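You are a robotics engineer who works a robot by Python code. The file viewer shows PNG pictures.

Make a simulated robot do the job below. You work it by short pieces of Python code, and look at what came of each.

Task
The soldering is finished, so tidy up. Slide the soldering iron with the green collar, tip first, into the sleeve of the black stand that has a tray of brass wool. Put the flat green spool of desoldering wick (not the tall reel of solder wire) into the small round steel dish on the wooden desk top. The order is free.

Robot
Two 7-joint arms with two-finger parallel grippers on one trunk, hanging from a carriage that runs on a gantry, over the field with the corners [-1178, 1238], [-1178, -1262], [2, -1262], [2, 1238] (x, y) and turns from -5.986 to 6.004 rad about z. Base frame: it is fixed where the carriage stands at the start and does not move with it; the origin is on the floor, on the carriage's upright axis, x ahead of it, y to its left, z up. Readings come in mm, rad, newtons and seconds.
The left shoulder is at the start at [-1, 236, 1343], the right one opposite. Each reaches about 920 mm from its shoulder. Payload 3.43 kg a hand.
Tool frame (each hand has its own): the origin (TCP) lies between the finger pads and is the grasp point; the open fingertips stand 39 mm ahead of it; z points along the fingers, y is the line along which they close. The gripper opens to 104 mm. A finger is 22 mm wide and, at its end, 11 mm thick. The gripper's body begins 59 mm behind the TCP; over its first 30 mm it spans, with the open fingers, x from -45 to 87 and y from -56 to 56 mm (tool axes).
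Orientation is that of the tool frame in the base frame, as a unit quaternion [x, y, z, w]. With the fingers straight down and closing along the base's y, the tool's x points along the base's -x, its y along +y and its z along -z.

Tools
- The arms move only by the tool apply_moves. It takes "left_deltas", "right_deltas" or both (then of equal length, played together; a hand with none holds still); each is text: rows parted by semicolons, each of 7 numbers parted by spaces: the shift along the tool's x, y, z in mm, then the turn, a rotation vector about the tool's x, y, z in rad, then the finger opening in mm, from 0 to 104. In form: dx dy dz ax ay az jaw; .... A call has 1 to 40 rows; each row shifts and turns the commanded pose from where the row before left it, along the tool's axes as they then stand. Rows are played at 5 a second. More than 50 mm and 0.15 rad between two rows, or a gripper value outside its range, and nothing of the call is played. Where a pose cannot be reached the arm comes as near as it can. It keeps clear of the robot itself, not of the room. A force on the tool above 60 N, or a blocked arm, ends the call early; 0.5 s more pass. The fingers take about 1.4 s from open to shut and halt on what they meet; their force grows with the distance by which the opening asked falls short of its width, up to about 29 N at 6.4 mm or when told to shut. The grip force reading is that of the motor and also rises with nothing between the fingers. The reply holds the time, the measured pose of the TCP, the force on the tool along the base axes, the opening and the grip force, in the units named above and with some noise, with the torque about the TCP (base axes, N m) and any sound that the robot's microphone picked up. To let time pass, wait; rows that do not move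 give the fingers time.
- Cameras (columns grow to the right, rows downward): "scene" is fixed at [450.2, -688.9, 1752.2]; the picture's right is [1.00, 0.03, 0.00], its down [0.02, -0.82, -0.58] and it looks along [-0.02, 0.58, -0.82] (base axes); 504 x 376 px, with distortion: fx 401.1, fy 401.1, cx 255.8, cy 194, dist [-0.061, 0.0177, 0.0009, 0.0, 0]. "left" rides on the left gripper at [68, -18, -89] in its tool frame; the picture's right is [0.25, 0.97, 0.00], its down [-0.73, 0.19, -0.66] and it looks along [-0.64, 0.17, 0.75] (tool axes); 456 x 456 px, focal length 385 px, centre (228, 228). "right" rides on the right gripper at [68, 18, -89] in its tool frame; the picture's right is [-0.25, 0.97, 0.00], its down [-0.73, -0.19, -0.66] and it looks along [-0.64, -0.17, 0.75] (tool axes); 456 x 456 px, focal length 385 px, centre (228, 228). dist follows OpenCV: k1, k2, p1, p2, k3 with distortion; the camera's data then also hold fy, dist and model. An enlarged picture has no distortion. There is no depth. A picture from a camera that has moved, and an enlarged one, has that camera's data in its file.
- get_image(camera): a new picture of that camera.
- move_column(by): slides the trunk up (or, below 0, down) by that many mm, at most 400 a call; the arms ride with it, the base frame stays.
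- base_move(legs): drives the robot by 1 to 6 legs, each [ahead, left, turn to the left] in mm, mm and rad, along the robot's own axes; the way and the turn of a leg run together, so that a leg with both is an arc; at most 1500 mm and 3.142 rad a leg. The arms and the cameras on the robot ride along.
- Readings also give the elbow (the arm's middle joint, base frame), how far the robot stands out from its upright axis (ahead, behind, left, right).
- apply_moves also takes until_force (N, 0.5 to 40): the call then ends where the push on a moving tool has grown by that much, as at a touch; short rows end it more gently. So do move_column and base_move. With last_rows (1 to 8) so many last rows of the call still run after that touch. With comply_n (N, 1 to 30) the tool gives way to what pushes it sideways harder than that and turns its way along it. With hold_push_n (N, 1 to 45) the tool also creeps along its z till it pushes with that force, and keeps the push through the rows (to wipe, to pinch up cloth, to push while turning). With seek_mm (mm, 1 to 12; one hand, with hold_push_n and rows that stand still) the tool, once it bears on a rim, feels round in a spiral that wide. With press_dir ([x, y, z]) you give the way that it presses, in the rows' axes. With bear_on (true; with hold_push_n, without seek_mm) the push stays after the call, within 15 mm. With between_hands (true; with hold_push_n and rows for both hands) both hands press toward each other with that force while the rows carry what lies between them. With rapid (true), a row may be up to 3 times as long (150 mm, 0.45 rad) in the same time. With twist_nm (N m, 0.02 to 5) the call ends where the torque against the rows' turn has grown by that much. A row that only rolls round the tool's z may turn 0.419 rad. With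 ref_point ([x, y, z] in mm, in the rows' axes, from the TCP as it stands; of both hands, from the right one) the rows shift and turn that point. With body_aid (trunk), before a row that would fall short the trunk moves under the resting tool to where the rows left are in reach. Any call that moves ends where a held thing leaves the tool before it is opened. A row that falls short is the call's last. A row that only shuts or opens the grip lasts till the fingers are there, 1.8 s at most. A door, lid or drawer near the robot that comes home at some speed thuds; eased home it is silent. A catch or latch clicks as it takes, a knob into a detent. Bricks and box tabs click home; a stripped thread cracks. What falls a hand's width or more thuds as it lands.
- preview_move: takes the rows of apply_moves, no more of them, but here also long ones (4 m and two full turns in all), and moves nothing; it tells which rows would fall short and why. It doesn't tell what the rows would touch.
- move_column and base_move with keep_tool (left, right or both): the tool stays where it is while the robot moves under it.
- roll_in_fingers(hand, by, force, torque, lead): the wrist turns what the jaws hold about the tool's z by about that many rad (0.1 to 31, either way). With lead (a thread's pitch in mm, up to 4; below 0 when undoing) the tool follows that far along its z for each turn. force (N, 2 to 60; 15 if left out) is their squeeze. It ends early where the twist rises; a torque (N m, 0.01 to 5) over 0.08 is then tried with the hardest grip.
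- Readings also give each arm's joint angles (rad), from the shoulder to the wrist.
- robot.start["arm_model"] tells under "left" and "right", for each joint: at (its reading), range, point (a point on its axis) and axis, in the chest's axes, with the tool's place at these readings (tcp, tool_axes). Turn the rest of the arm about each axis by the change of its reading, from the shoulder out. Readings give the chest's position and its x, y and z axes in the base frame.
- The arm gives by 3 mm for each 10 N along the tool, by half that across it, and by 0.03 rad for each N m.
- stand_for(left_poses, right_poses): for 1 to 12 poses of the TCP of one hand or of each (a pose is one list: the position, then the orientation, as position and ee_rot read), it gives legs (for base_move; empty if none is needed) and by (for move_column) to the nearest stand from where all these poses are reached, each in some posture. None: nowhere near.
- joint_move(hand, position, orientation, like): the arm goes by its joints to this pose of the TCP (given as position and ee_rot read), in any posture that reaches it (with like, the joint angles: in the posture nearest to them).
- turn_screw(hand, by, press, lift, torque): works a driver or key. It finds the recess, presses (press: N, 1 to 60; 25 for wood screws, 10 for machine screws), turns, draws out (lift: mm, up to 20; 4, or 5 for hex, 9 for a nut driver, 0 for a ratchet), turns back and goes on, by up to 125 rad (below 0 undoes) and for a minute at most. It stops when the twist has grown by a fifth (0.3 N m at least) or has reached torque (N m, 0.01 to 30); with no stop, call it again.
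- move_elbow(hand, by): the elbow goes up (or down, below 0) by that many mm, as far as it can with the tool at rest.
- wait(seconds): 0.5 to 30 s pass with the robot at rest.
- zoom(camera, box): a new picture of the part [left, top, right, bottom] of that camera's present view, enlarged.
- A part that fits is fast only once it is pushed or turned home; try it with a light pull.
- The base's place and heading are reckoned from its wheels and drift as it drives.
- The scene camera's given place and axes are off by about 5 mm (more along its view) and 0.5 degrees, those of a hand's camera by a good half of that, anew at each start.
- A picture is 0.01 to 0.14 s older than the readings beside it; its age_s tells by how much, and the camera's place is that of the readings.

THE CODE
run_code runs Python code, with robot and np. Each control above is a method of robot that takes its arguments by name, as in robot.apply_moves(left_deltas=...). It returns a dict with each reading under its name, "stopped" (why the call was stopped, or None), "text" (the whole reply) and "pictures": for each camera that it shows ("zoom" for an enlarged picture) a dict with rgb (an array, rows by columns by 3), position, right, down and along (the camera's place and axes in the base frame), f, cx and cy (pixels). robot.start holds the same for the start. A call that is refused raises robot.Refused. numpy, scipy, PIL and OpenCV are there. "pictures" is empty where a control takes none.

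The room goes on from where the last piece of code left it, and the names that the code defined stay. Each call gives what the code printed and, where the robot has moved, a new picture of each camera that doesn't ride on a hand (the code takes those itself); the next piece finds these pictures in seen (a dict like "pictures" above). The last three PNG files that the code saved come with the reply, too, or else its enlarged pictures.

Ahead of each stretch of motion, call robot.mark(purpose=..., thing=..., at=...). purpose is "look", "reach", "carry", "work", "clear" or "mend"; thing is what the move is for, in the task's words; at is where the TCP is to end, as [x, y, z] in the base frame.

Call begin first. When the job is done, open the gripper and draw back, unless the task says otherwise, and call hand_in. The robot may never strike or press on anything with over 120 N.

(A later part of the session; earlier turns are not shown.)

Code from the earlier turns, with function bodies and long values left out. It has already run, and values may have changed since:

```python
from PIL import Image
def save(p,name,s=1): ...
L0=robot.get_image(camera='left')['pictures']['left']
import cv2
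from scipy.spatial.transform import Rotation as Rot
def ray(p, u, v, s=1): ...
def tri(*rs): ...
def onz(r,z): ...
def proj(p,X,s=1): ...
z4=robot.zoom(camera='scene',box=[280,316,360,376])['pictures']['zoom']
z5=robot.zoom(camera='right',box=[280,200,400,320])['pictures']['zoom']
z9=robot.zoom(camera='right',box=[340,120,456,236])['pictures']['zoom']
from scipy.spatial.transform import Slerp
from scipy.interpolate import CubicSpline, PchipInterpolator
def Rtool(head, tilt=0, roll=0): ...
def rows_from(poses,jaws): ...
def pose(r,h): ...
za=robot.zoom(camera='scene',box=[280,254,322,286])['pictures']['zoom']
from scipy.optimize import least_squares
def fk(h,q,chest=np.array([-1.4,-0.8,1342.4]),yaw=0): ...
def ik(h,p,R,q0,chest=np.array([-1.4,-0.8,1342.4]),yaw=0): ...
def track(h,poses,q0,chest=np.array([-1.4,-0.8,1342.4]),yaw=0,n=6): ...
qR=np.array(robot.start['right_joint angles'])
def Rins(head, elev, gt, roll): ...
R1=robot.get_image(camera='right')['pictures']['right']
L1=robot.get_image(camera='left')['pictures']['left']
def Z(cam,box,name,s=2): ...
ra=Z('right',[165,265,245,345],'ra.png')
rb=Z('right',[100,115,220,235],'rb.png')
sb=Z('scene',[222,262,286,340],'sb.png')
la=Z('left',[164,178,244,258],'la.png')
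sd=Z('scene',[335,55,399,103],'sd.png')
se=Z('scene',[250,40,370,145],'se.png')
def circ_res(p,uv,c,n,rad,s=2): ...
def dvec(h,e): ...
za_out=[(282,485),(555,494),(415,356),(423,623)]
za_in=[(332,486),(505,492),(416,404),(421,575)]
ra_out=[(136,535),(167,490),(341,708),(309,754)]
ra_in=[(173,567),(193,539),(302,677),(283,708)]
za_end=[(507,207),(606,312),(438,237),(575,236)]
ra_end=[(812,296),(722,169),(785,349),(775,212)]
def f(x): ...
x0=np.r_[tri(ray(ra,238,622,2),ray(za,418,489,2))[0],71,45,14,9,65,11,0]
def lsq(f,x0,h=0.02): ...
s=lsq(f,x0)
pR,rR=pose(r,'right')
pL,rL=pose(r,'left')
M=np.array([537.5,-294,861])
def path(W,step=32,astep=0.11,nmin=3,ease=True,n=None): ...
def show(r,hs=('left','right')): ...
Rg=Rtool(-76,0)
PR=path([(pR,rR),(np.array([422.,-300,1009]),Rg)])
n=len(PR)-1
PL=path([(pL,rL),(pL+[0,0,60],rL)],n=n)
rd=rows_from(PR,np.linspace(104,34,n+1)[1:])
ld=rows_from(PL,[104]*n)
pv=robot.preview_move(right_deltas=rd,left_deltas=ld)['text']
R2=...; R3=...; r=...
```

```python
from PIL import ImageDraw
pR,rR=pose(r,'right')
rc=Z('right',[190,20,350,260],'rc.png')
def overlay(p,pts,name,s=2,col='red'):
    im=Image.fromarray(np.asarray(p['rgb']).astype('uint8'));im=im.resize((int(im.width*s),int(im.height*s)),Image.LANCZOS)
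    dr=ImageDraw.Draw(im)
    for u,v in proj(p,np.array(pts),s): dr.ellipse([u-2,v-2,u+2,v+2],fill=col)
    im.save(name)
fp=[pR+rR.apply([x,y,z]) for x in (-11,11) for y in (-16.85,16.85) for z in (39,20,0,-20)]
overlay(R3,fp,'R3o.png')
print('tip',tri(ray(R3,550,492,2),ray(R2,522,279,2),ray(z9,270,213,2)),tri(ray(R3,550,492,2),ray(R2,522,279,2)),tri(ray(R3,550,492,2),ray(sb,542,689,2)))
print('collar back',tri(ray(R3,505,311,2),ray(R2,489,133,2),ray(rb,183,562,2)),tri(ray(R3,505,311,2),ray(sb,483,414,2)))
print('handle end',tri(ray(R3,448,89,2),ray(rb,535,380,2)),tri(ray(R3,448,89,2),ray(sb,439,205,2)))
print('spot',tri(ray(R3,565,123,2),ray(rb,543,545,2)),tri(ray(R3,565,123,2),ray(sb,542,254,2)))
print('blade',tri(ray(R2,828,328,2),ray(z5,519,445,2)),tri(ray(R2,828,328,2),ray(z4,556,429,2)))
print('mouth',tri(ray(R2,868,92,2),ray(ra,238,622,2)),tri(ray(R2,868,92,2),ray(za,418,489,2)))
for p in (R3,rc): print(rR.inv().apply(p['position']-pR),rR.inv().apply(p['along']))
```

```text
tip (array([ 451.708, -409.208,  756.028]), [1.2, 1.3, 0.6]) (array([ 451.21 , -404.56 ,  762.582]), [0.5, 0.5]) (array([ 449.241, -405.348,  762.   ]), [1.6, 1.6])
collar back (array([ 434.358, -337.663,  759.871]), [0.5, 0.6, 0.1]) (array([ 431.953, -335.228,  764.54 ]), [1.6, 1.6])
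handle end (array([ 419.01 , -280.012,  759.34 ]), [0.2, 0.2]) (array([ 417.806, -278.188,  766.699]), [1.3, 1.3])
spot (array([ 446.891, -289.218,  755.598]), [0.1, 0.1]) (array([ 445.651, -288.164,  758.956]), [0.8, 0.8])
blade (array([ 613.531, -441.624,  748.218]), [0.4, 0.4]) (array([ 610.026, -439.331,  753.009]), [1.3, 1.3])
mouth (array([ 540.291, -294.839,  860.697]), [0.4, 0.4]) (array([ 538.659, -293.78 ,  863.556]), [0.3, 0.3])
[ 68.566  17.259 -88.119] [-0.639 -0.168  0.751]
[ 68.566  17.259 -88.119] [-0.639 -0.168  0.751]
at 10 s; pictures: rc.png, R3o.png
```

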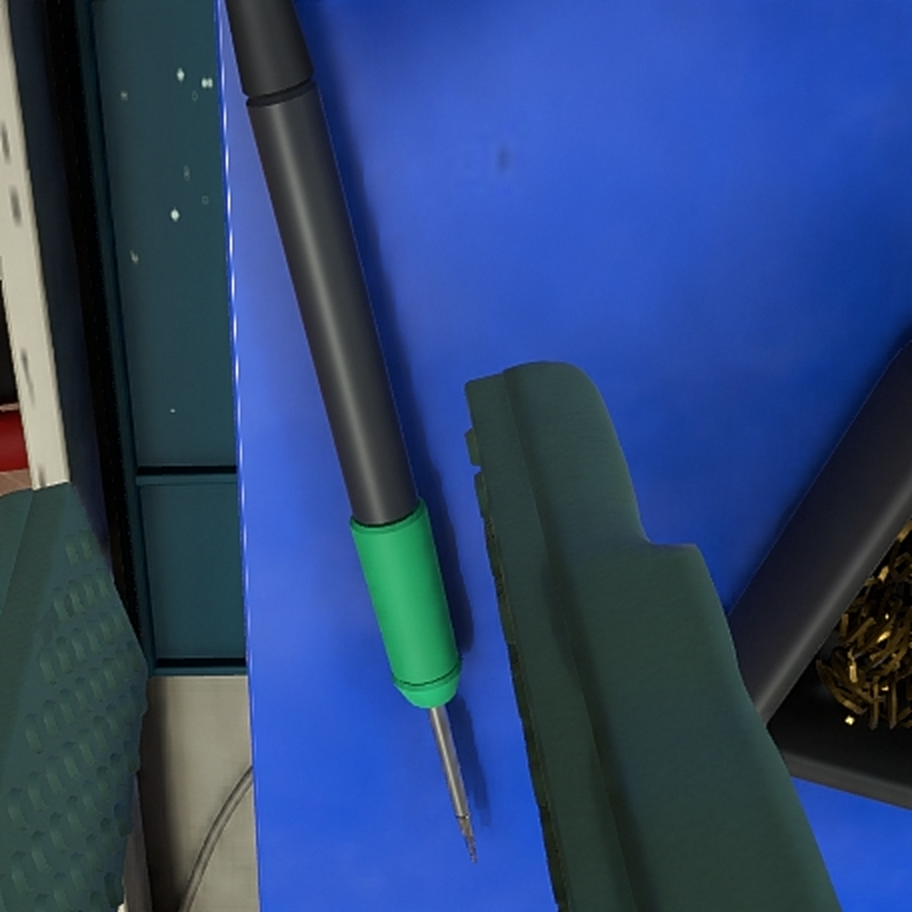

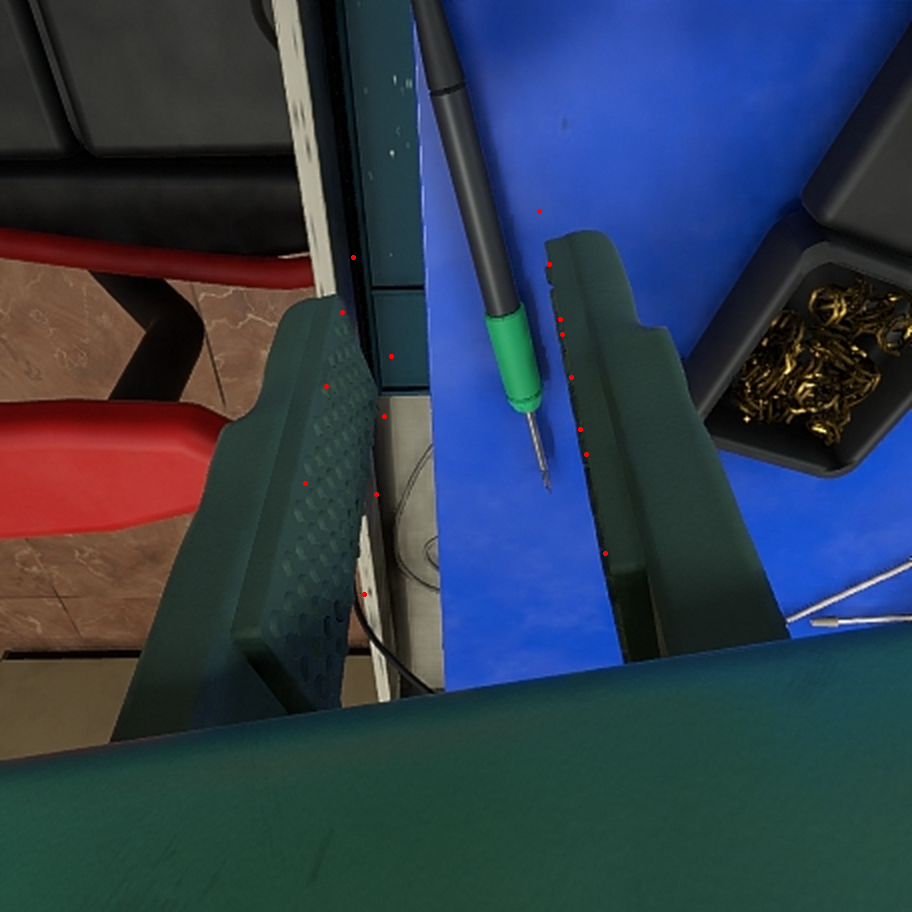

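```python
def toolcam(h,f=384.6,cx=228,cy=228):
    sg=1 if h=='right' else -1
    return dict(position=np.array([68,18*sg,-88.5]),right=np.array([-0.2535*sg,0.9673,0]),down=np.array([-0.7297,-0.191*sg,-0.6565]),along=np.array([-0.635,-0.1665*sg,0.7543]),f=f,cx=cx,cy=cy)
tc=toolcam('right')
def sh(rr,v): return rr[0]+np.array(v),rr[1]
for n,a,b,sg in [('L front',(172,305),(336,294),-1),('L back',(221,388),(376,382),-1),('L pad rear',(17,598),(262,636),-1),('R front',(745,155),(546,242),1)]:
    print(n,tri(sh(ray(tc,*a,2),[0,-sg*35.1,0]),ray(tc,*b,2)))
rd_=Z('right',[90,130,210,250],'rd.png')
im=Image.fromarray(R1['rgb'].astype('uint8')).crop((0,130,130,390)).resize((520,1040),Image.LANCZOS);im.save('c.png')
sf=Z('scene',[270,0,330,45],'sf.png')
pL,rL=pose(r,'left')
overlay(sf,[pL+rL.apply([x,y,z]) for x in (-11,11) for y in (-52,-63,52) for z in (39,0)],'sf.png')
```

```text
L front (array([  2.954, -24.02 ,  49.39 ]), [2.8, 2.8])
L back (array([-16.567, -21.789,  45.444]), [3.0, 3.0])
L pad rear (array([  6.043, -20.194, -32.194]), [5.0, 5.0])
R front (array([ 9.71 , 17.379, 36.827]), [3.0, 3.0])
at 10 s; pictures: rd.png, c.png, sf.png
```

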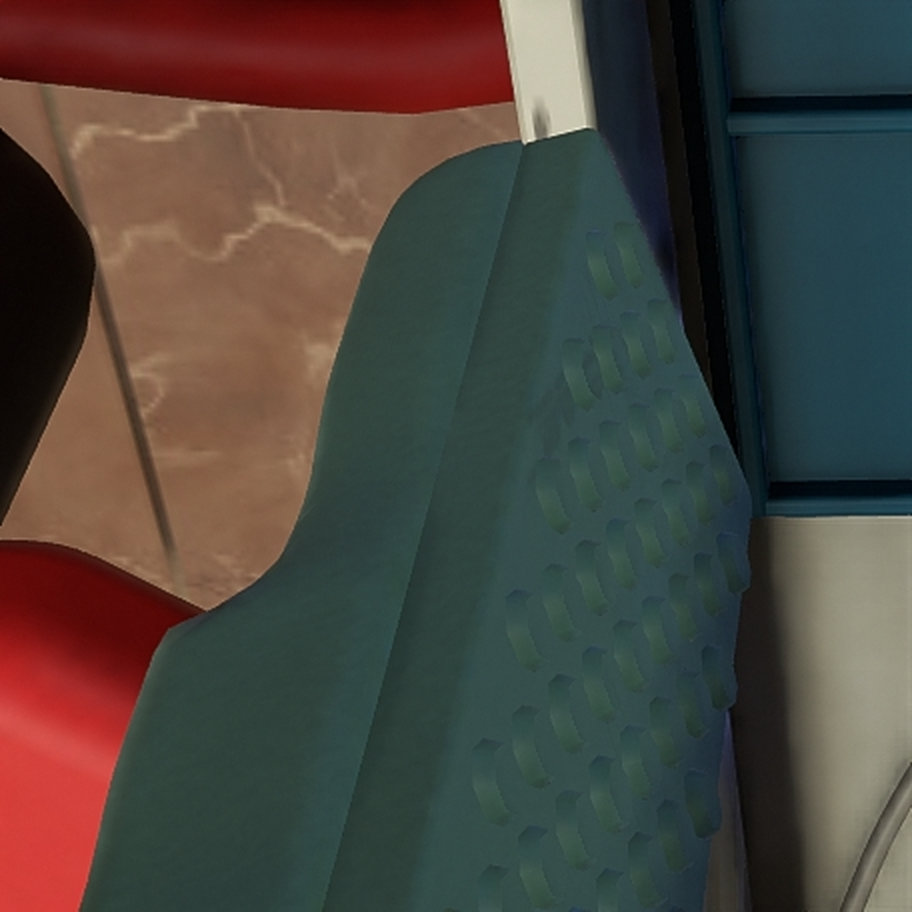

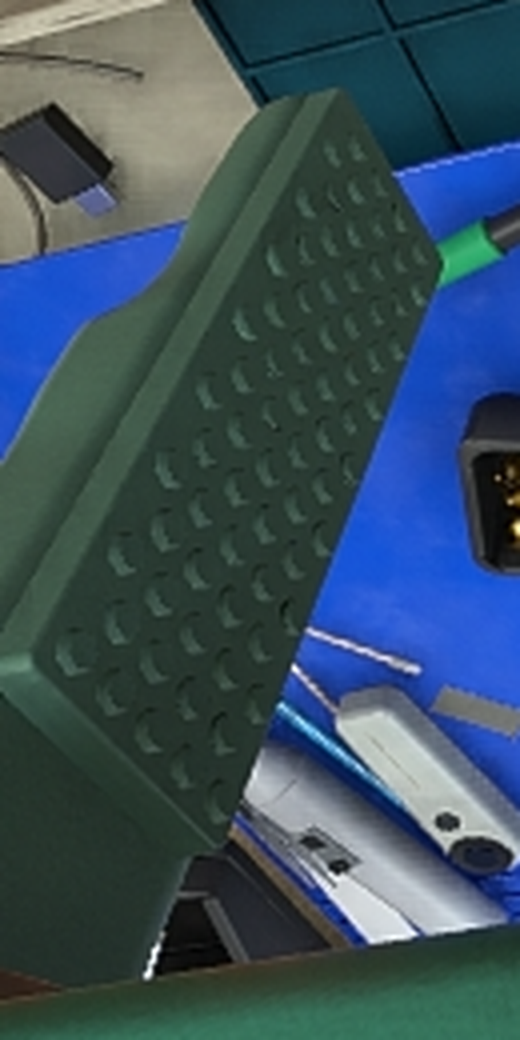

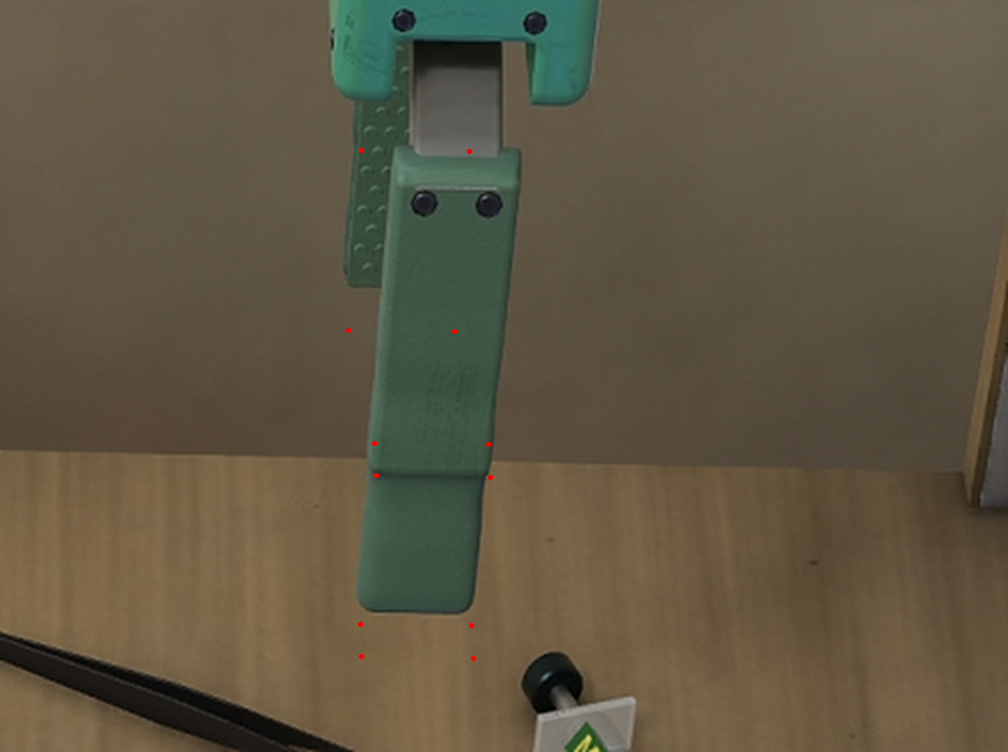

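```python
def onax(rr,i,v):
    o,d=rr;return o+d*(v-o[i])/d[i]
for n,a,b,sg,xx in [('L front',(172,305),(336,294),-1,10.5),('L back',(221,388),(376,385),-1,-10.5),('L pad rear',(17,598),(262,636),-1,10.5),('R front',(745,155),(546,242),1,10.5)]:
    A=ray(tc,*a,2);B=ray(tc,*b,2)
    print(n,'ang',np.degrees(np.arctan2(-A[1][0],A[1][2])).round(2),np.degrees(np.arctan2(-B[1][0],B[1][2])).round(2),'open',onax(A,1,sg*52),onax(A,0,xx),'34',onax(B,1,sg*16.85),onax(B,0,xx))
tl=toolcam('left')
for n,a,sg,xx in [('front',(741,316),1,10.5),('back',(693,403),1,-10.5),('front',(151,169),-1,10.5),('back',(151,277),-1,-10.5)]:
    A=ray(tl,*a,2);print('left',n,onax(A,1,sg*52),onax(A,0,xx))
```

```text
L front ang 24.22 26.29 open [ 10.821 -52.     38.598] [ 10.5   -52.393  39.311] 34 [ 12.637 -16.85   23.573] [ 10.5   -18.195  27.898]
L back ang 31.21 33.55 open [ -9.346 -52.     39.166] [-10.5   -53.045  41.072] 34 [ -7.372 -16.85   25.166] [-10.5   -18.296  29.883]
L pad rear ang 44.58 50.96 open [ 10.058 -52.    -29.709] [ 10.5   -51.466 -30.158] 34 [ 11.313 -16.85  -42.527] [ 10.5   -17.35  -41.867]
R front ang 23.7 26.19 open [12.322 52.    38.342] [10.5   53.112 42.492] 34 [-702.963   16.85  1479.098] [10.5   17.914 28.415]
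left front [ 9.647 52.    36.545] [10.5   50.977 34.718]
left back [-10.65   52.     35.766] [-10.5    51.867  35.53 ]
left front [ 13.549 -52.     29.081] [ 10.5   -53.904  35.665]
left back [ -5.302 -52.     29.155] [-10.5   -54.411  37.497]
at 10 s; pictures: none, as the robot has not moved
```

```python
def go(h,W,jaw0,jaw1=None,preview=True,pk={},**kw):
    global r
    p,R=pose(r,h)
    P=path([(p,R)]+[(np.array(a,float),b) for a,b in W],**pk);n=len(P)-1
    jaws=[jaw0]*n if jaw1 is None else np.linspace(jaw0,jaw1,n+1)[1:]
    d={h+'_deltas':rows_from(P,jaws)}
    if preview:
        pv=robot.preview_move(**d)['text']
        if not pv.startswith('every'): print('NOT MOVED',pv);return None
    r=robot.apply_moves(**d,**kw);show(r,(h,));return r
Rg=Rtool(-75.6,0)
robot.mark(purpose='reach',thing='soldering iron with the green collar',at=[429.5,-320,779])
go('right',[([429.5,-320,797],Rg)],20)
R4=robot.get_image(camera='right')['pictures']['right'];save(R4,'R4.png',2)
re=Z('right',[150,80,330,260],'re.png')
```

```text
t 12.0 stopped None chest [-1.5, 331.4, 1193.3]
right [428.5, -320.8, 797.1] [0.615, 0.789, 0.002, 0.003] F [-0.1, -0.4, -0.4] T [0.01, 0.0, 0.01] w 20.0 0.0 q [0.771, 0.531, 0.239, 1.023, 2.339, 2.244, 2.892] elbow [159.2, -59.8, 963.1]
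>> right joints allow a turn about the tool's z of: [0.0, -6.109]
at 12 s; pictures: scene, R4.png, re.png
```

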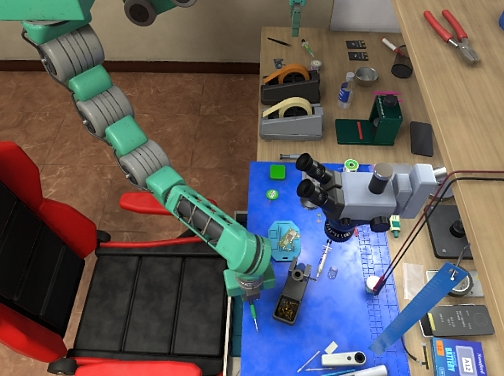

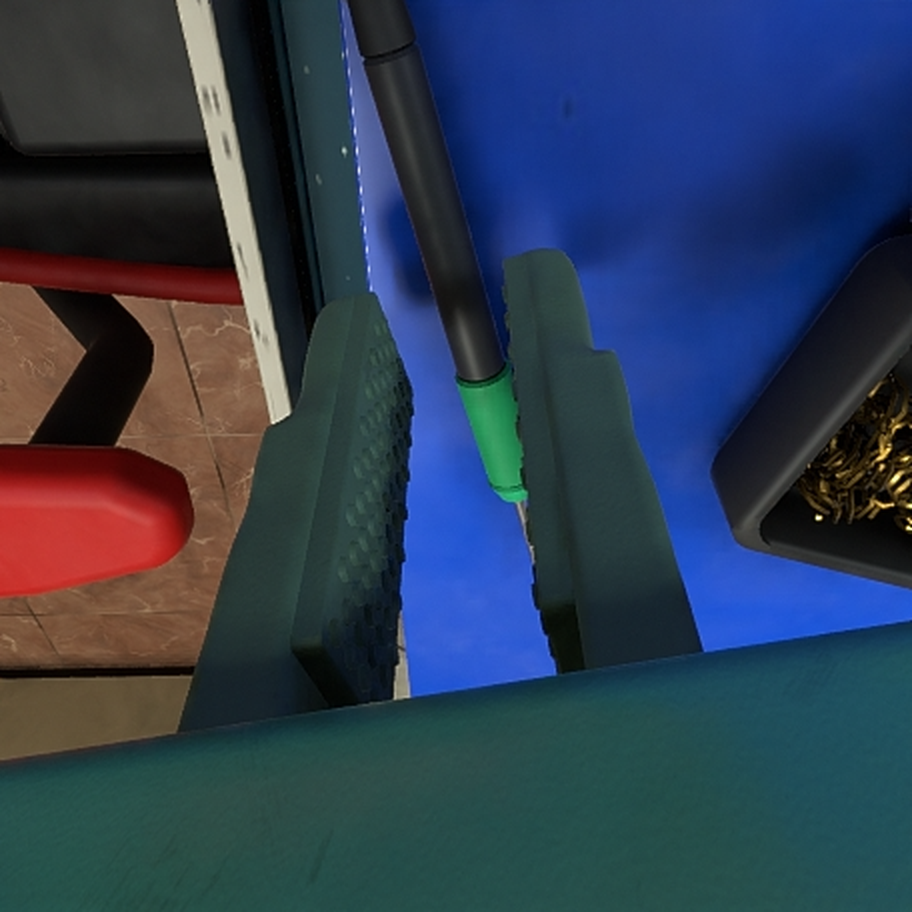

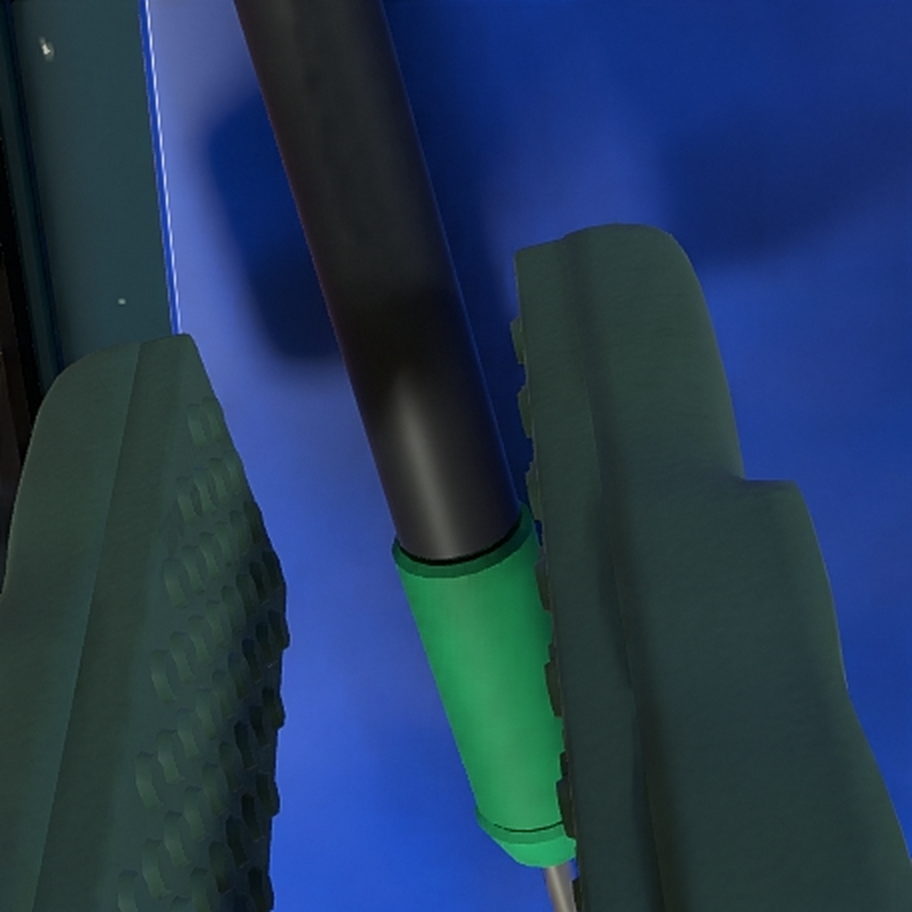

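```python
pR,rR=pose(r,'right')
cb=tri(ray(re,461,533,2),ray(rb,183,562,2));he=tri(ray(R4,390,52,2),ray(rb,535,380,2));sp=tri(ray(R4,567,105,2),ray(rb,543,545,2))
print(cb,he,sp)
for x in (cb,he,sp): print(rR.inv().apply(x[0]-pR))
print(onax(ray(tc,374,292,2),0,10.5),onax(ray(tc,503,258,2),0,10.5))
for z in (757,759,761):
    a=onz(ray(re,461,533,2),z);b=onz(ray(R4,390,52,2),z);print(z,rR.inv().apply(a-pR),rR.inv().apply(b-pR))
print('dia handle',np.linalg.norm(np.cross(he[0]-R4['position'],ray(R4,363,62,2)[1]))+np.linalg.norm(np.cross(he[0]-R4['position'],ray(R4,417,46,2)[1])))
print('dia collar',np.linalg.norm(np.cross(cb[0]-R4['position'],ray(re,392,552,2)[1]))+np.linalg.norm(np.cross(cb[0]-R4['position'],ray(re,532,514,2)[1])))
print(robot.preview_move(right_deltas='0 0 8 0 0 0 20;0 0 8 0 0 0 20;0 0 6 0 0 0 20')['text'])
```

```text
(array([ 435.221, -338.048,  757.492]), [0.8, 0.8]) (array([ 420.265, -279.865,  757.068]), [0.7, 0.7]) (array([ 448.099, -289.046,  753.6  ]), [0.9, 0.9])
[-18.277   2.036  39.664]
[41.798  1.733 39.95 ]
[26.108 26.46  43.623]
[ 10.5   -11.198  25.378] [10.5  10.69 26.46]
757 [-17.591   1.967  40.154] [42.444  2.    40.018]
759 [-16.232   2.242  38.153] [42.861  2.274 38.019]
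761 [-14.873   2.516  36.152] [43.278  2.548 36.02 ]
dia handle 8.513789492486008
dia collar 11.554117105645808
every row is in reach
at 12 s; pictures: scene
```

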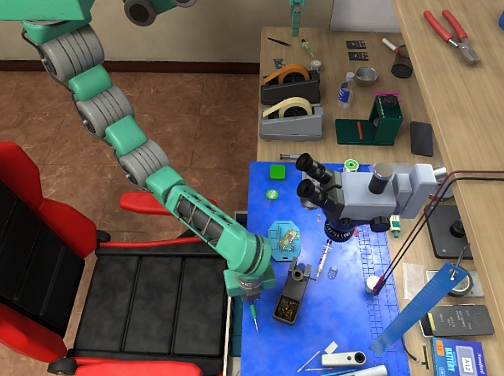

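```python
r=robot.apply_moves(right_deltas='0.5 1.2 4 0 0 0 16;0.5 0.8 4 0 0 0 16;0 0 4 0 0 0 16;0 0 3 0 0 0 16;0 0 2 0 0 0 16;0 0 1.5 0 0 0 16;0 0 1.2 0 0 0 16;0 0 1 0 0 0 16;0 0 1 0 0 0 16;0 0 1 0 0 0 16',until_force=3)
show(r,('right',))
R5=robot.get_image(camera='right')['pictures']['right'];save(R5,'R5.png',2)
```

```text
t 14.4 stopped stopped in row 9 (right hand): the force on the tool changed by as much as was asked; the commanded pose now lies on the row's line, as far along as the tool got chest [-1.5, 331.3, 1193.3]
right [431.4, -319.8, 776.4] [0.615, 0.789, 0.001, 0.002] F [0.7, -0.3, -0.5] T [-0.01, 0.0, -0.03] w 16.1 0.0 q [0.768, 0.541, 0.204, 1.004, 2.386, 2.169, 2.943] elbow [156.5, -58.2, 959.9]
>> right joints allow a turn about the tool's z of: [0.0, -6.109]
>> stopped in row 9 (right hand): the force on the tool changed by as much as was asked; the commanded pose now lies on the row's line, as far along as the tool got
at 14 s; pictures: scene, R5.png
```

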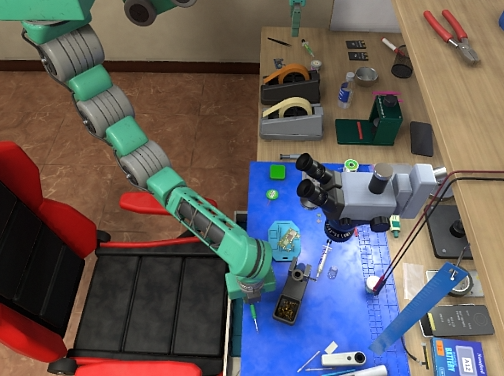

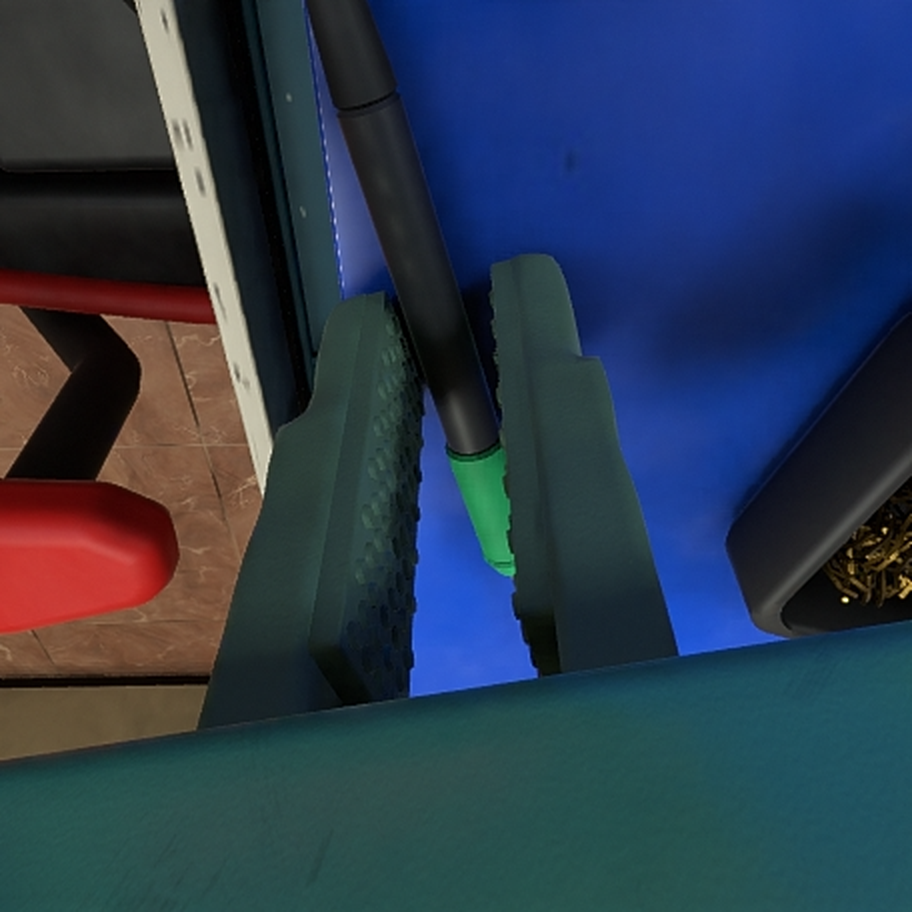

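```python
r=robot.apply_moves(right_deltas='0 0 0 0 0 0 0')
show(r,('right',))
R6=robot.get_image(camera='right')['pictures']['right'];save(R6,'R6.png',2)
sg_=Z('scene',[222,280,302,340],'sg.png')
pG,rG=pose(r,'right')
```

```text
t 15.3 stopped None chest [-1.5, 331.4, 1193.3]
right [431.2, -319.8, 776.2] [0.615, 0.789, 0.001, 0.002] F [0.1, -0.7, -0.1] T [0.0, -0.01, 0.03] w 10.1 28.5 q [0.768, 0.541, 0.202, 1.004, 2.386, 2.169, 2.943] elbow [158.5, -59.7, 960.9]
>> right joints allow a turn about the tool's z of: [0.0, -6.109]
at 15 s; pictures: scene, R6.png, sg.png
```

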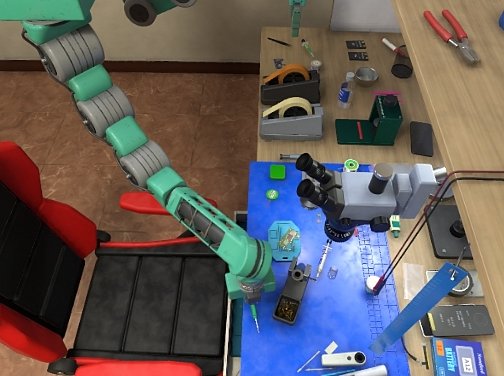

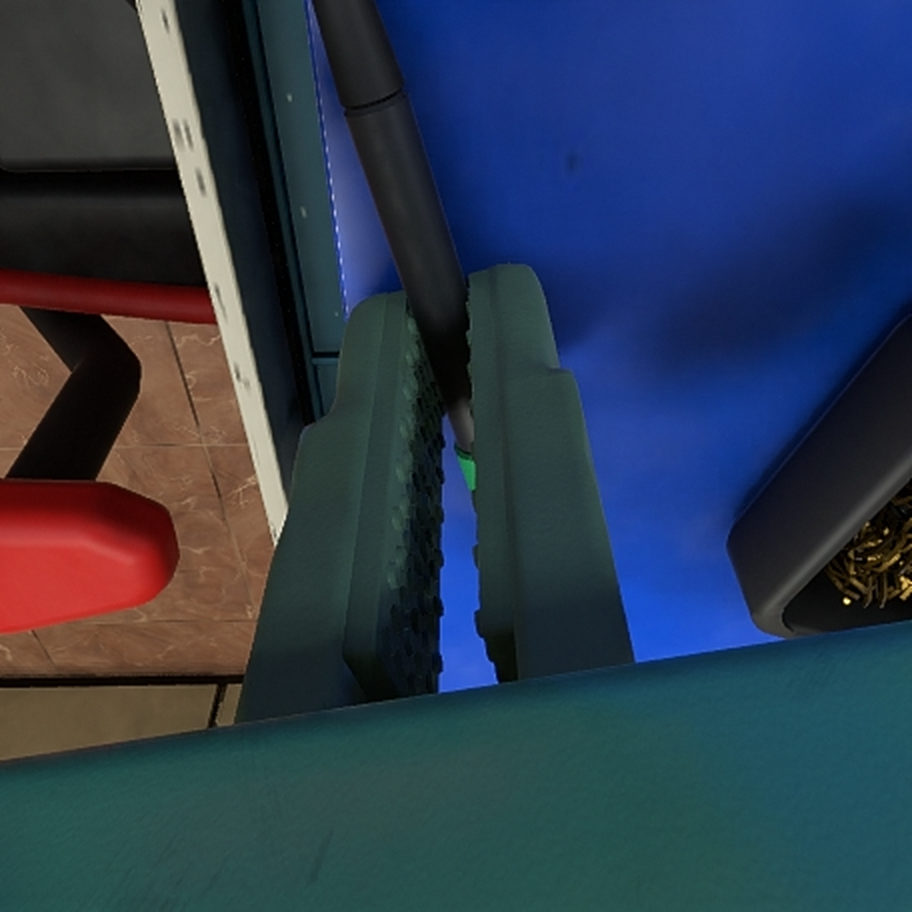

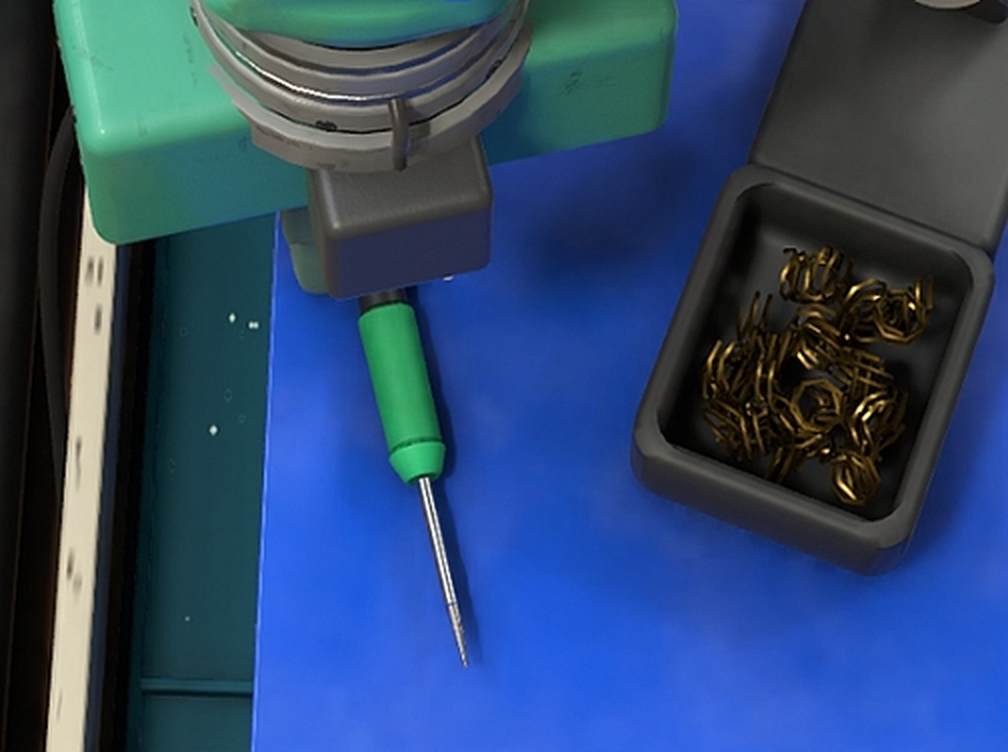

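```python
TIP=np.array([-92.5,0,18.5])
tipw=pG+rG.apply(TIP);print('tip',tipw,'scene',onz(ray(sg_,466,666,2),tipw[2]),onz(ray(sg_,386,312,2),tipw[2]),pG+rG.apply([-19,0,18.5]))
M=np.array([541.5,-296,859.5])
Ri,dI=Rins(70.4,45,0,50)
def tcp_for(s,Mx=None,R=None,T=None):
    Mx=M if Mx is None else Mx;R=Ri if R is None else R;T=TIP if T is None else T
    return Mx+s*dI-R.apply(T)
W=[(pG+[0,-1,30],Rtool(-75,0)),(np.array([428.,-333,875]),Rtool(-52,-4)),(np.array([440.,-358,945]),Rins(0,18,0,12)[0]),(np.array([474.,-372,968]),Rins(45,35,0,35)[0]),(tcp_for(-22),Ri)]
P=path([(pG,rG)]+W,astep=0.12)
for p,R in P: print(p.round(),(p+R.apply(TIP)).round(),(p+R.apply([66,0,18.5])).round(),(p+R.apply([0,0,-214])).round())
print(len(P),robot.preview_move(right_deltas=rows_from(P+[(tcp_for(65),Ri)],[0]*40))['text'])
```

```text
tip [ 453.861 -409.518  757.878] scene [ 450.197 -403.716  757.878] [ 432.183 -332.837  757.878] [ 435.919 -338.241  757.737]
[ 431. -320.  776.] [ 454. -410.  758.] [ 415. -256.  758.] [ 430. -320.  990.]
[ 431. -320.  788.] [ 454. -410.  769.] [ 415. -256.  769.] [ 431. -320. 1002.]
[ 431. -321.  809.] [ 456. -410.  791.] [ 413. -257.  791.] [ 431. -321. 1023.]
[ 430. -324.  833.] [ 465. -409.  812.] [ 405. -262.  816.] [ 433. -328. 1047.]
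[ 429. -328.  853.] [ 473. -408.  831.] [ 397. -269.  837.] [ 434. -335. 1067.]
[ 428. -332.  870.] [ 481. -406.  845.] [ 389. -277.  855.] [ 436. -342. 1083.]
[ 428. -335.  882.] [ 488. -403.  856.] [ 383. -285.  869.] [ 443. -345. 1095.]
[ 429. -338.  893.] [ 495. -400.  866.] [ 378. -293.  881.] [ 452. -344. 1106.]
[ 429. -341.  903.] [ 501. -396.  874.] [ 374. -302.  893.] [ 461. -342. 1115.]
[ 431. -345.  913.] [ 506. -391.  881.] [ 371. -312.  904.] [ 470. -339. 1123.]
[ 432. -348.  921.] [ 511. -386.  887.] [ 369. -322.  915.] [ 478. -336. 1130.]
[ 434. -350.  928.] [ 515. -381.  892.] [ 368. -332.  924.] [ 486. -332. 1135.]
[ 436. -353.  935.] [ 519. -375.  895.] [ 368. -342.  933.] [ 493. -326. 1139.]
[ 438. -356.  940.] [ 521. -369.  898.] [ 369. -352.  941.] [ 499. -321. 1142.]
[ 440. -358.  945.] [ 522. -362.  899.] [ 371. -361.  948.] [ 504. -314. 1144.]
[ 442. -360.  949.] [ 524. -358.  902.] [ 374. -370.  953.] [ 505. -300. 1144.]
[ 445. -362.  952.] [ 525. -354.  904.] [ 379. -379.  958.] [ 503. -286. 1144.]
[ 448. -364.  956.] [ 527. -350.  906.] [ 384. -387.  964.] [ 501. -273. 1142.]
[ 452. -366.  959.] [ 528. -347.  907.] [ 390. -395.  969.] [ 497. -261. 1140.]
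[ 456. -368.  962.] [ 529. -344.  908.] [ 398. -403.  975.] [ 492. -250. 1136.]
[ 460. -369.  964.] [ 529. -341.  908.] [ 406. -409.  980.] [ 486. -239. 1132.]
[ 464. -371.  966.] [ 530. -338.  907.] [ 415. -415.  984.] [ 479. -230. 1127.]
[ 468. -372.  967.] [ 530. -335.  906.] [ 424. -419.  989.] [ 470. -223. 1121.]
[ 473. -372.  968.] [ 529. -333.  903.] [ 434. -423.  992.] [ 461. -216. 1114.]
[ 477. -372.  968.] [ 530. -330.  901.] [ 444. -425.  994.] [ 449. -211. 1106.]
[ 482. -371.  966.] [ 531. -327.  899.] [ 454. -426.  995.] [ 434. -208. 1097.]
[ 487. -369.  963.] [ 532. -323.  894.] [ 464. -426.  994.] [ 421. -207. 1086.]
[ 492. -366.  959.] [ 533. -319.  889.] [ 475. -424.  993.] [ 407. -207. 1074.]
[ 498. -363.  955.] [ 535. -315.  883.] [ 486. -421.  990.] [ 395. -209. 1061.]
[ 502. -361.  951.] [ 536. -312.  878.] [ 495. -418.  988.] [ 386. -211. 1051.]
[ 504. -360.  949.] [ 536. -311.  875.] [ 499. -416.  987.] [ 382. -213. 1046.]
31 every row is in reach
at 15 s; pictures: scene
```

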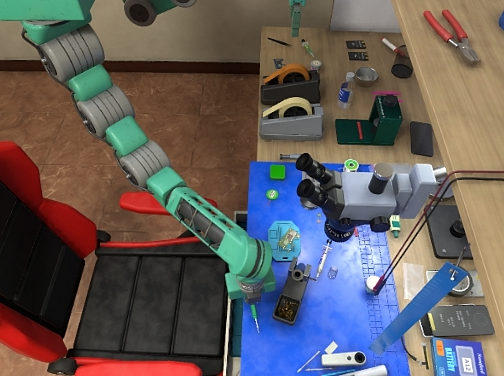

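```python
W=[(pG+[0,-1,30],Rtool(-75,0)),(np.array([420.,-333,870]),Rtool(-52,0)),(np.array([415.,-362,930]),Rins(0,4,0,10)[0]),(np.array([455.,-378,958]),Rins(45,25,0,36)[0]),(tcp_for(-22),Ri)]
P=path([(pG,rG)]+W,astep=0.125)
wr=np.array([p+R.apply([0,0,-214]) for p,R in P]);tp=np.array([p+R.apply(TIP) for p,R in P])
print(np.c_[wr,tp].round()[::2])
rd=rows_from(P,[0]*40);pv=robot.preview_move(right_deltas=rd)['text'];print(len(P),pv)
if pv.startswith('every') and wr[wr[:,1]>-300,0].max()<440:
    robot.mark(purpose='carry',thing='soldering iron with the green collar',at=tcp_for(-22).round().tolist())
    r=robot.apply_moves(right_deltas=rd);show(r,('right',))
    R7=robot.get_image(camera='right')['pictures']['right'];save(R7,'R7.png',2)
    sh_=Z('scene',[240,255,350,376],'sh.png')
```

```text
[[ 430. -320.  990.  454. -410.  758.]
 [ 431. -321. 1024.  457. -410.  791.]
 [ 424. -328. 1067.  470. -408.  835.]
 [ 422. -333. 1094.  483. -403.  861.]
 [ 427. -332. 1113.  494. -395.  880.]
 [ 429. -331. 1127.  502. -384.  894.]
 [ 430. -327. 1137.  506. -371.  903.]
 [ 430. -309. 1142.  507. -359.  909.]
 [ 431. -285. 1141.  509. -350.  913.]
 [ 429. -264. 1136.  513. -342.  913.]
 [ 424. -247. 1125.  516. -335.  910.]
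 [ 413. -233. 1108.  519. -329.  903.]
 [ 399. -221. 1086.  524. -322.  894.]
 [ 387. -214. 1061.  531. -314.  882.]
 [ 382. -213. 1046.  536. -311.  875.]]
29 every row is in reach
t 21.5 stopped None chest [-1.5, 331.4, 1193.3]
right [505.0, -359.0, 948.1] [0.615, -0.591, 0.52, 0.06] F [-0.6, 0.6, -0.4] T [0.01, -0.02, -0.03] w 10.1 29.3 q [0.675, 0.051, 0.572, 1.381, 2.62, 1.08, 0.593] elbow [103.0, 14.6, 923.0]
>> right joints allow a turn about the tool's z of: [2.443, -3.665]
at 21 s; pictures: scene, R7.png, sh.png
```

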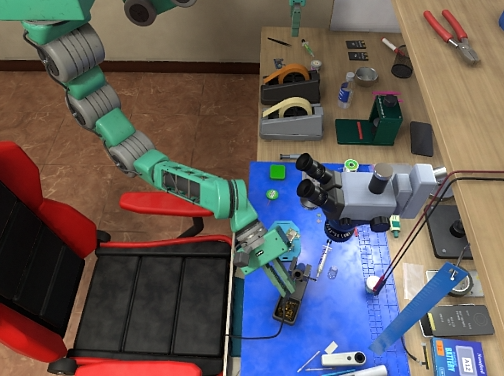

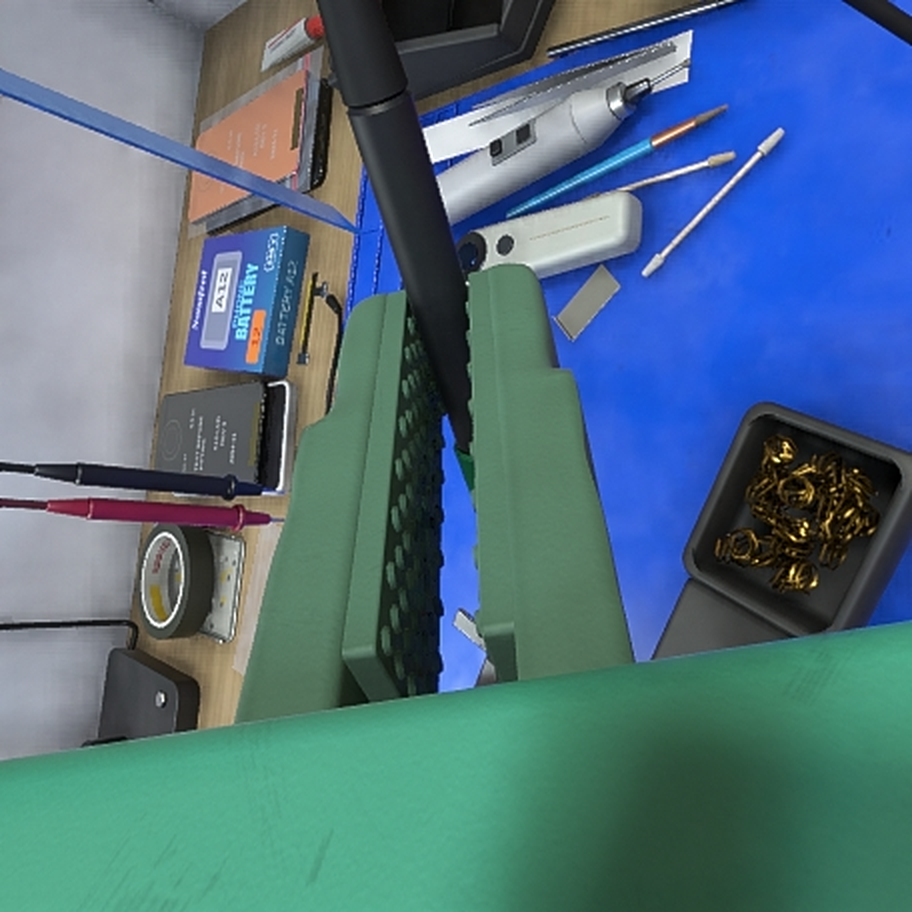

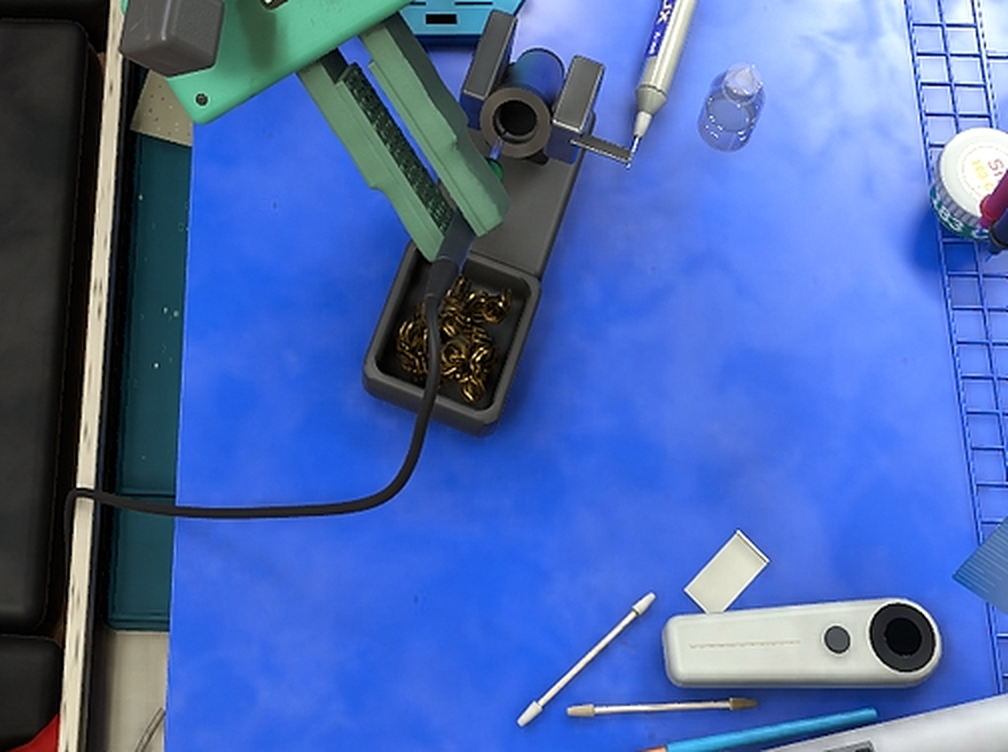

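```python
pR,rR=pose(r,'right')
si=Z('scene',[266,262,330,310],'si.png')
rf=Z('right',[200,280,280,360],'rf.png')
print('tip',pR+rR.apply(TIP),'axis',rR.apply([-1,0,0]),dI)
print(proj(si,[pR+rR.apply([x,0,18.5]) for x in (-92.5,-54,-19,41,65)],2))
print('M',proj(si,[M,M+64*dI,M-22*dI],2))
print('blade',tri(ray(R7,601,264,2),ray(R2,844,346,2),ray(z5,461,500,2)),tri(ray(R7,620,286,2),ray(R2,828,328,2),ray(z5,519,445,2)),tri(ray(R7,620,286,2),ray(R2,828,328,2)))
```

```text
tip [ 537.473 -310.34   874.098] axis [ 0.237  0.664 -0.709] [ 0.237  0.666 -0.707]
[[495.454 273.381]
 [454.071 361.783]
 [413.381 448.704]
 [335.749 614.541]
 [301.504 687.695]]
M [[510.499 224.615]
 [570.294  96.4  ]
 [488.129 272.58 ]]
blade (array([ 624.91 , -453.897,  750.446]), [4.5, 1.9, 2.9]) (array([ 614.002, -443.251,  749.71 ]), [4.3, 1.9, 2.5]) (array([ 621.405, -449.36 ,  739.418]), [2.6, 2.6])
at 21 s; pictures: si.png, rf.png
```

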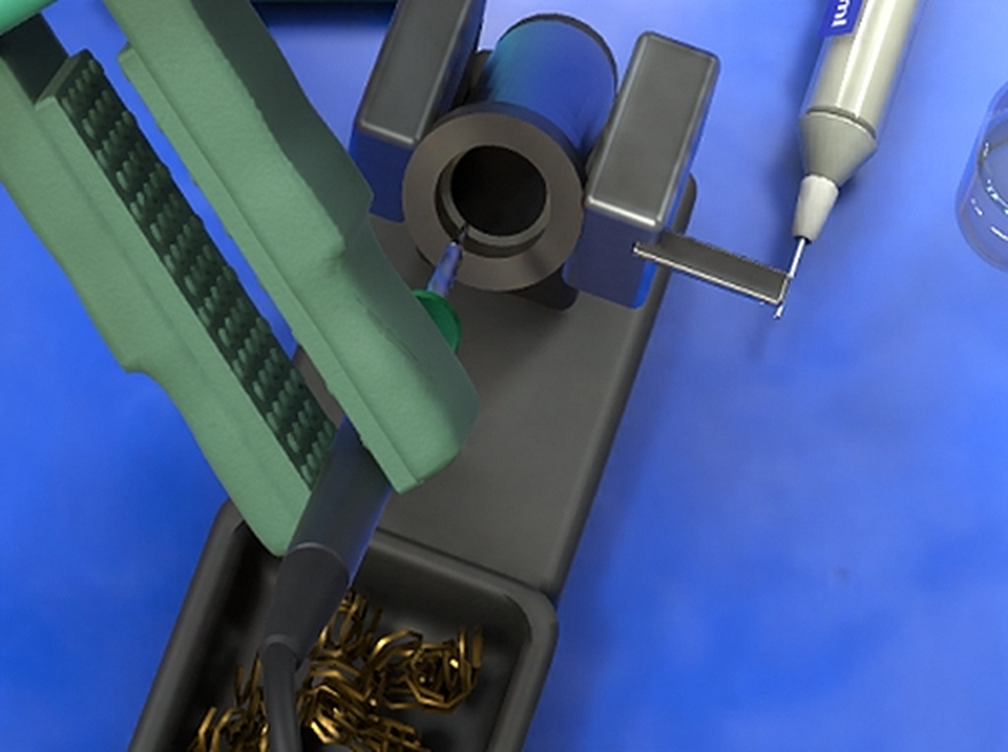

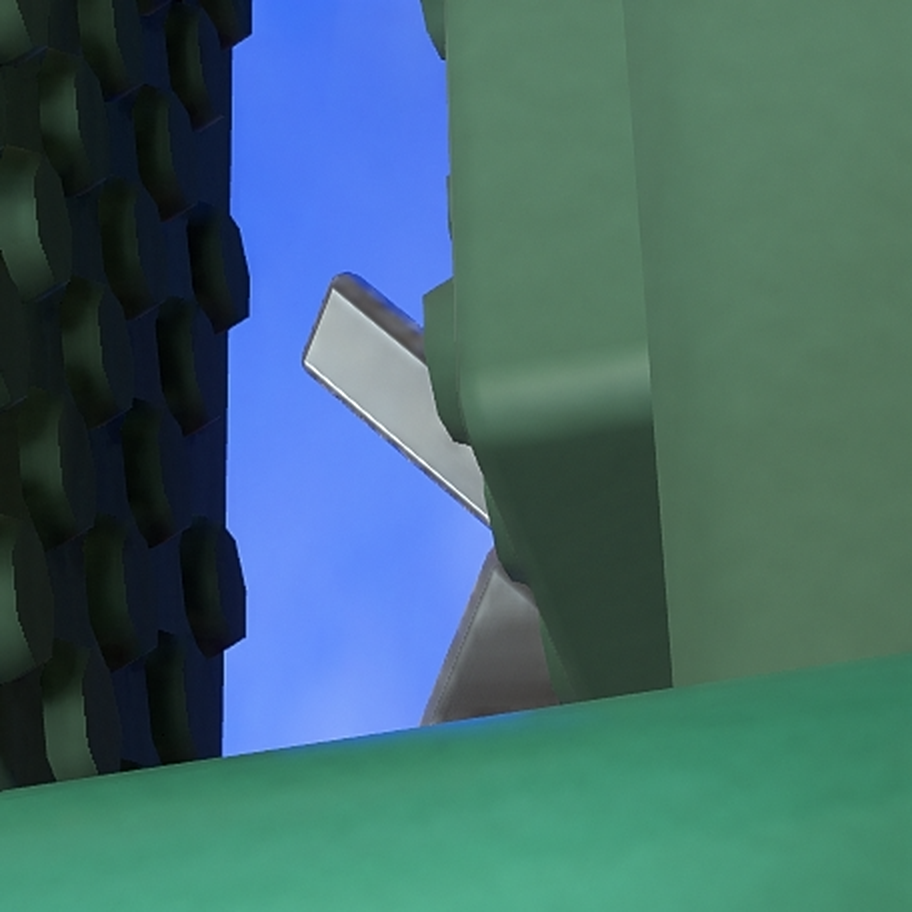

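```python
dn=si['down']-dI*(si['down']@dI);vw=ray(si,492,201,2)[1]
e_side=np.cross(dI,[0,0,1.]);e_side/=np.linalg.norm(e_side);e_up=np.cross(e_side,dI)
Jm=np.array([proj(si,[M+e],2)[0]-proj(si,[M],2)[0] for e in (e_side,e_up,dI)]).T
print(e_side,e_up,Jm)
c=np.linalg.solve(Jm[:,:2],[3.5,21]);print(c)
corr=0.8*(c[0]*e_side+c[1]*e_up)
robot.mark(purpose='work',thing='soldering iron into the sleeve of the black stand',at=(pR+corr+42*dI).round().tolist())
go('right',[(pR+corr+16*dI,Ri),(pR+corr+42*dI,Ri)],0,pk=dict(step=8),until_force=4)
pR,rR=pose(r,'right')
sj=Z('scene',[266,252,330,300],'sj.png')
R8=robot.get_image(camera='right')['pictures']['right'];save(R8,'R8.png',2)
rg=Z('right',[195,245,295,345],'rg.png')
```

```text
[ 0.942 -0.335  0.   ] [0.237 0.666 0.707] [[ 6.213  1.797  0.993]
 [ 2.196 -5.896 -2.13 ]]
[ 1.439 -3.026]
t 23.7 stopped None chest [-1.5, 331.4, 1193.3]
right [515.1, -332.8, 916.5] [0.617, -0.588, 0.52, 0.057] F [0.3, -0.1, -0.8] T [0.03, -0.01, 0.04] w 10.1 28.9 q [0.625, 0.01, 0.539, 1.391, 2.576, 1.021, 0.682] elbow [93.6, 25.0, 911.4]
>> right joints allow a turn about the tool's z of: [2.269, -3.665]
at 24 s; pictures: scene, sj.png, R8.png, rg.png
```

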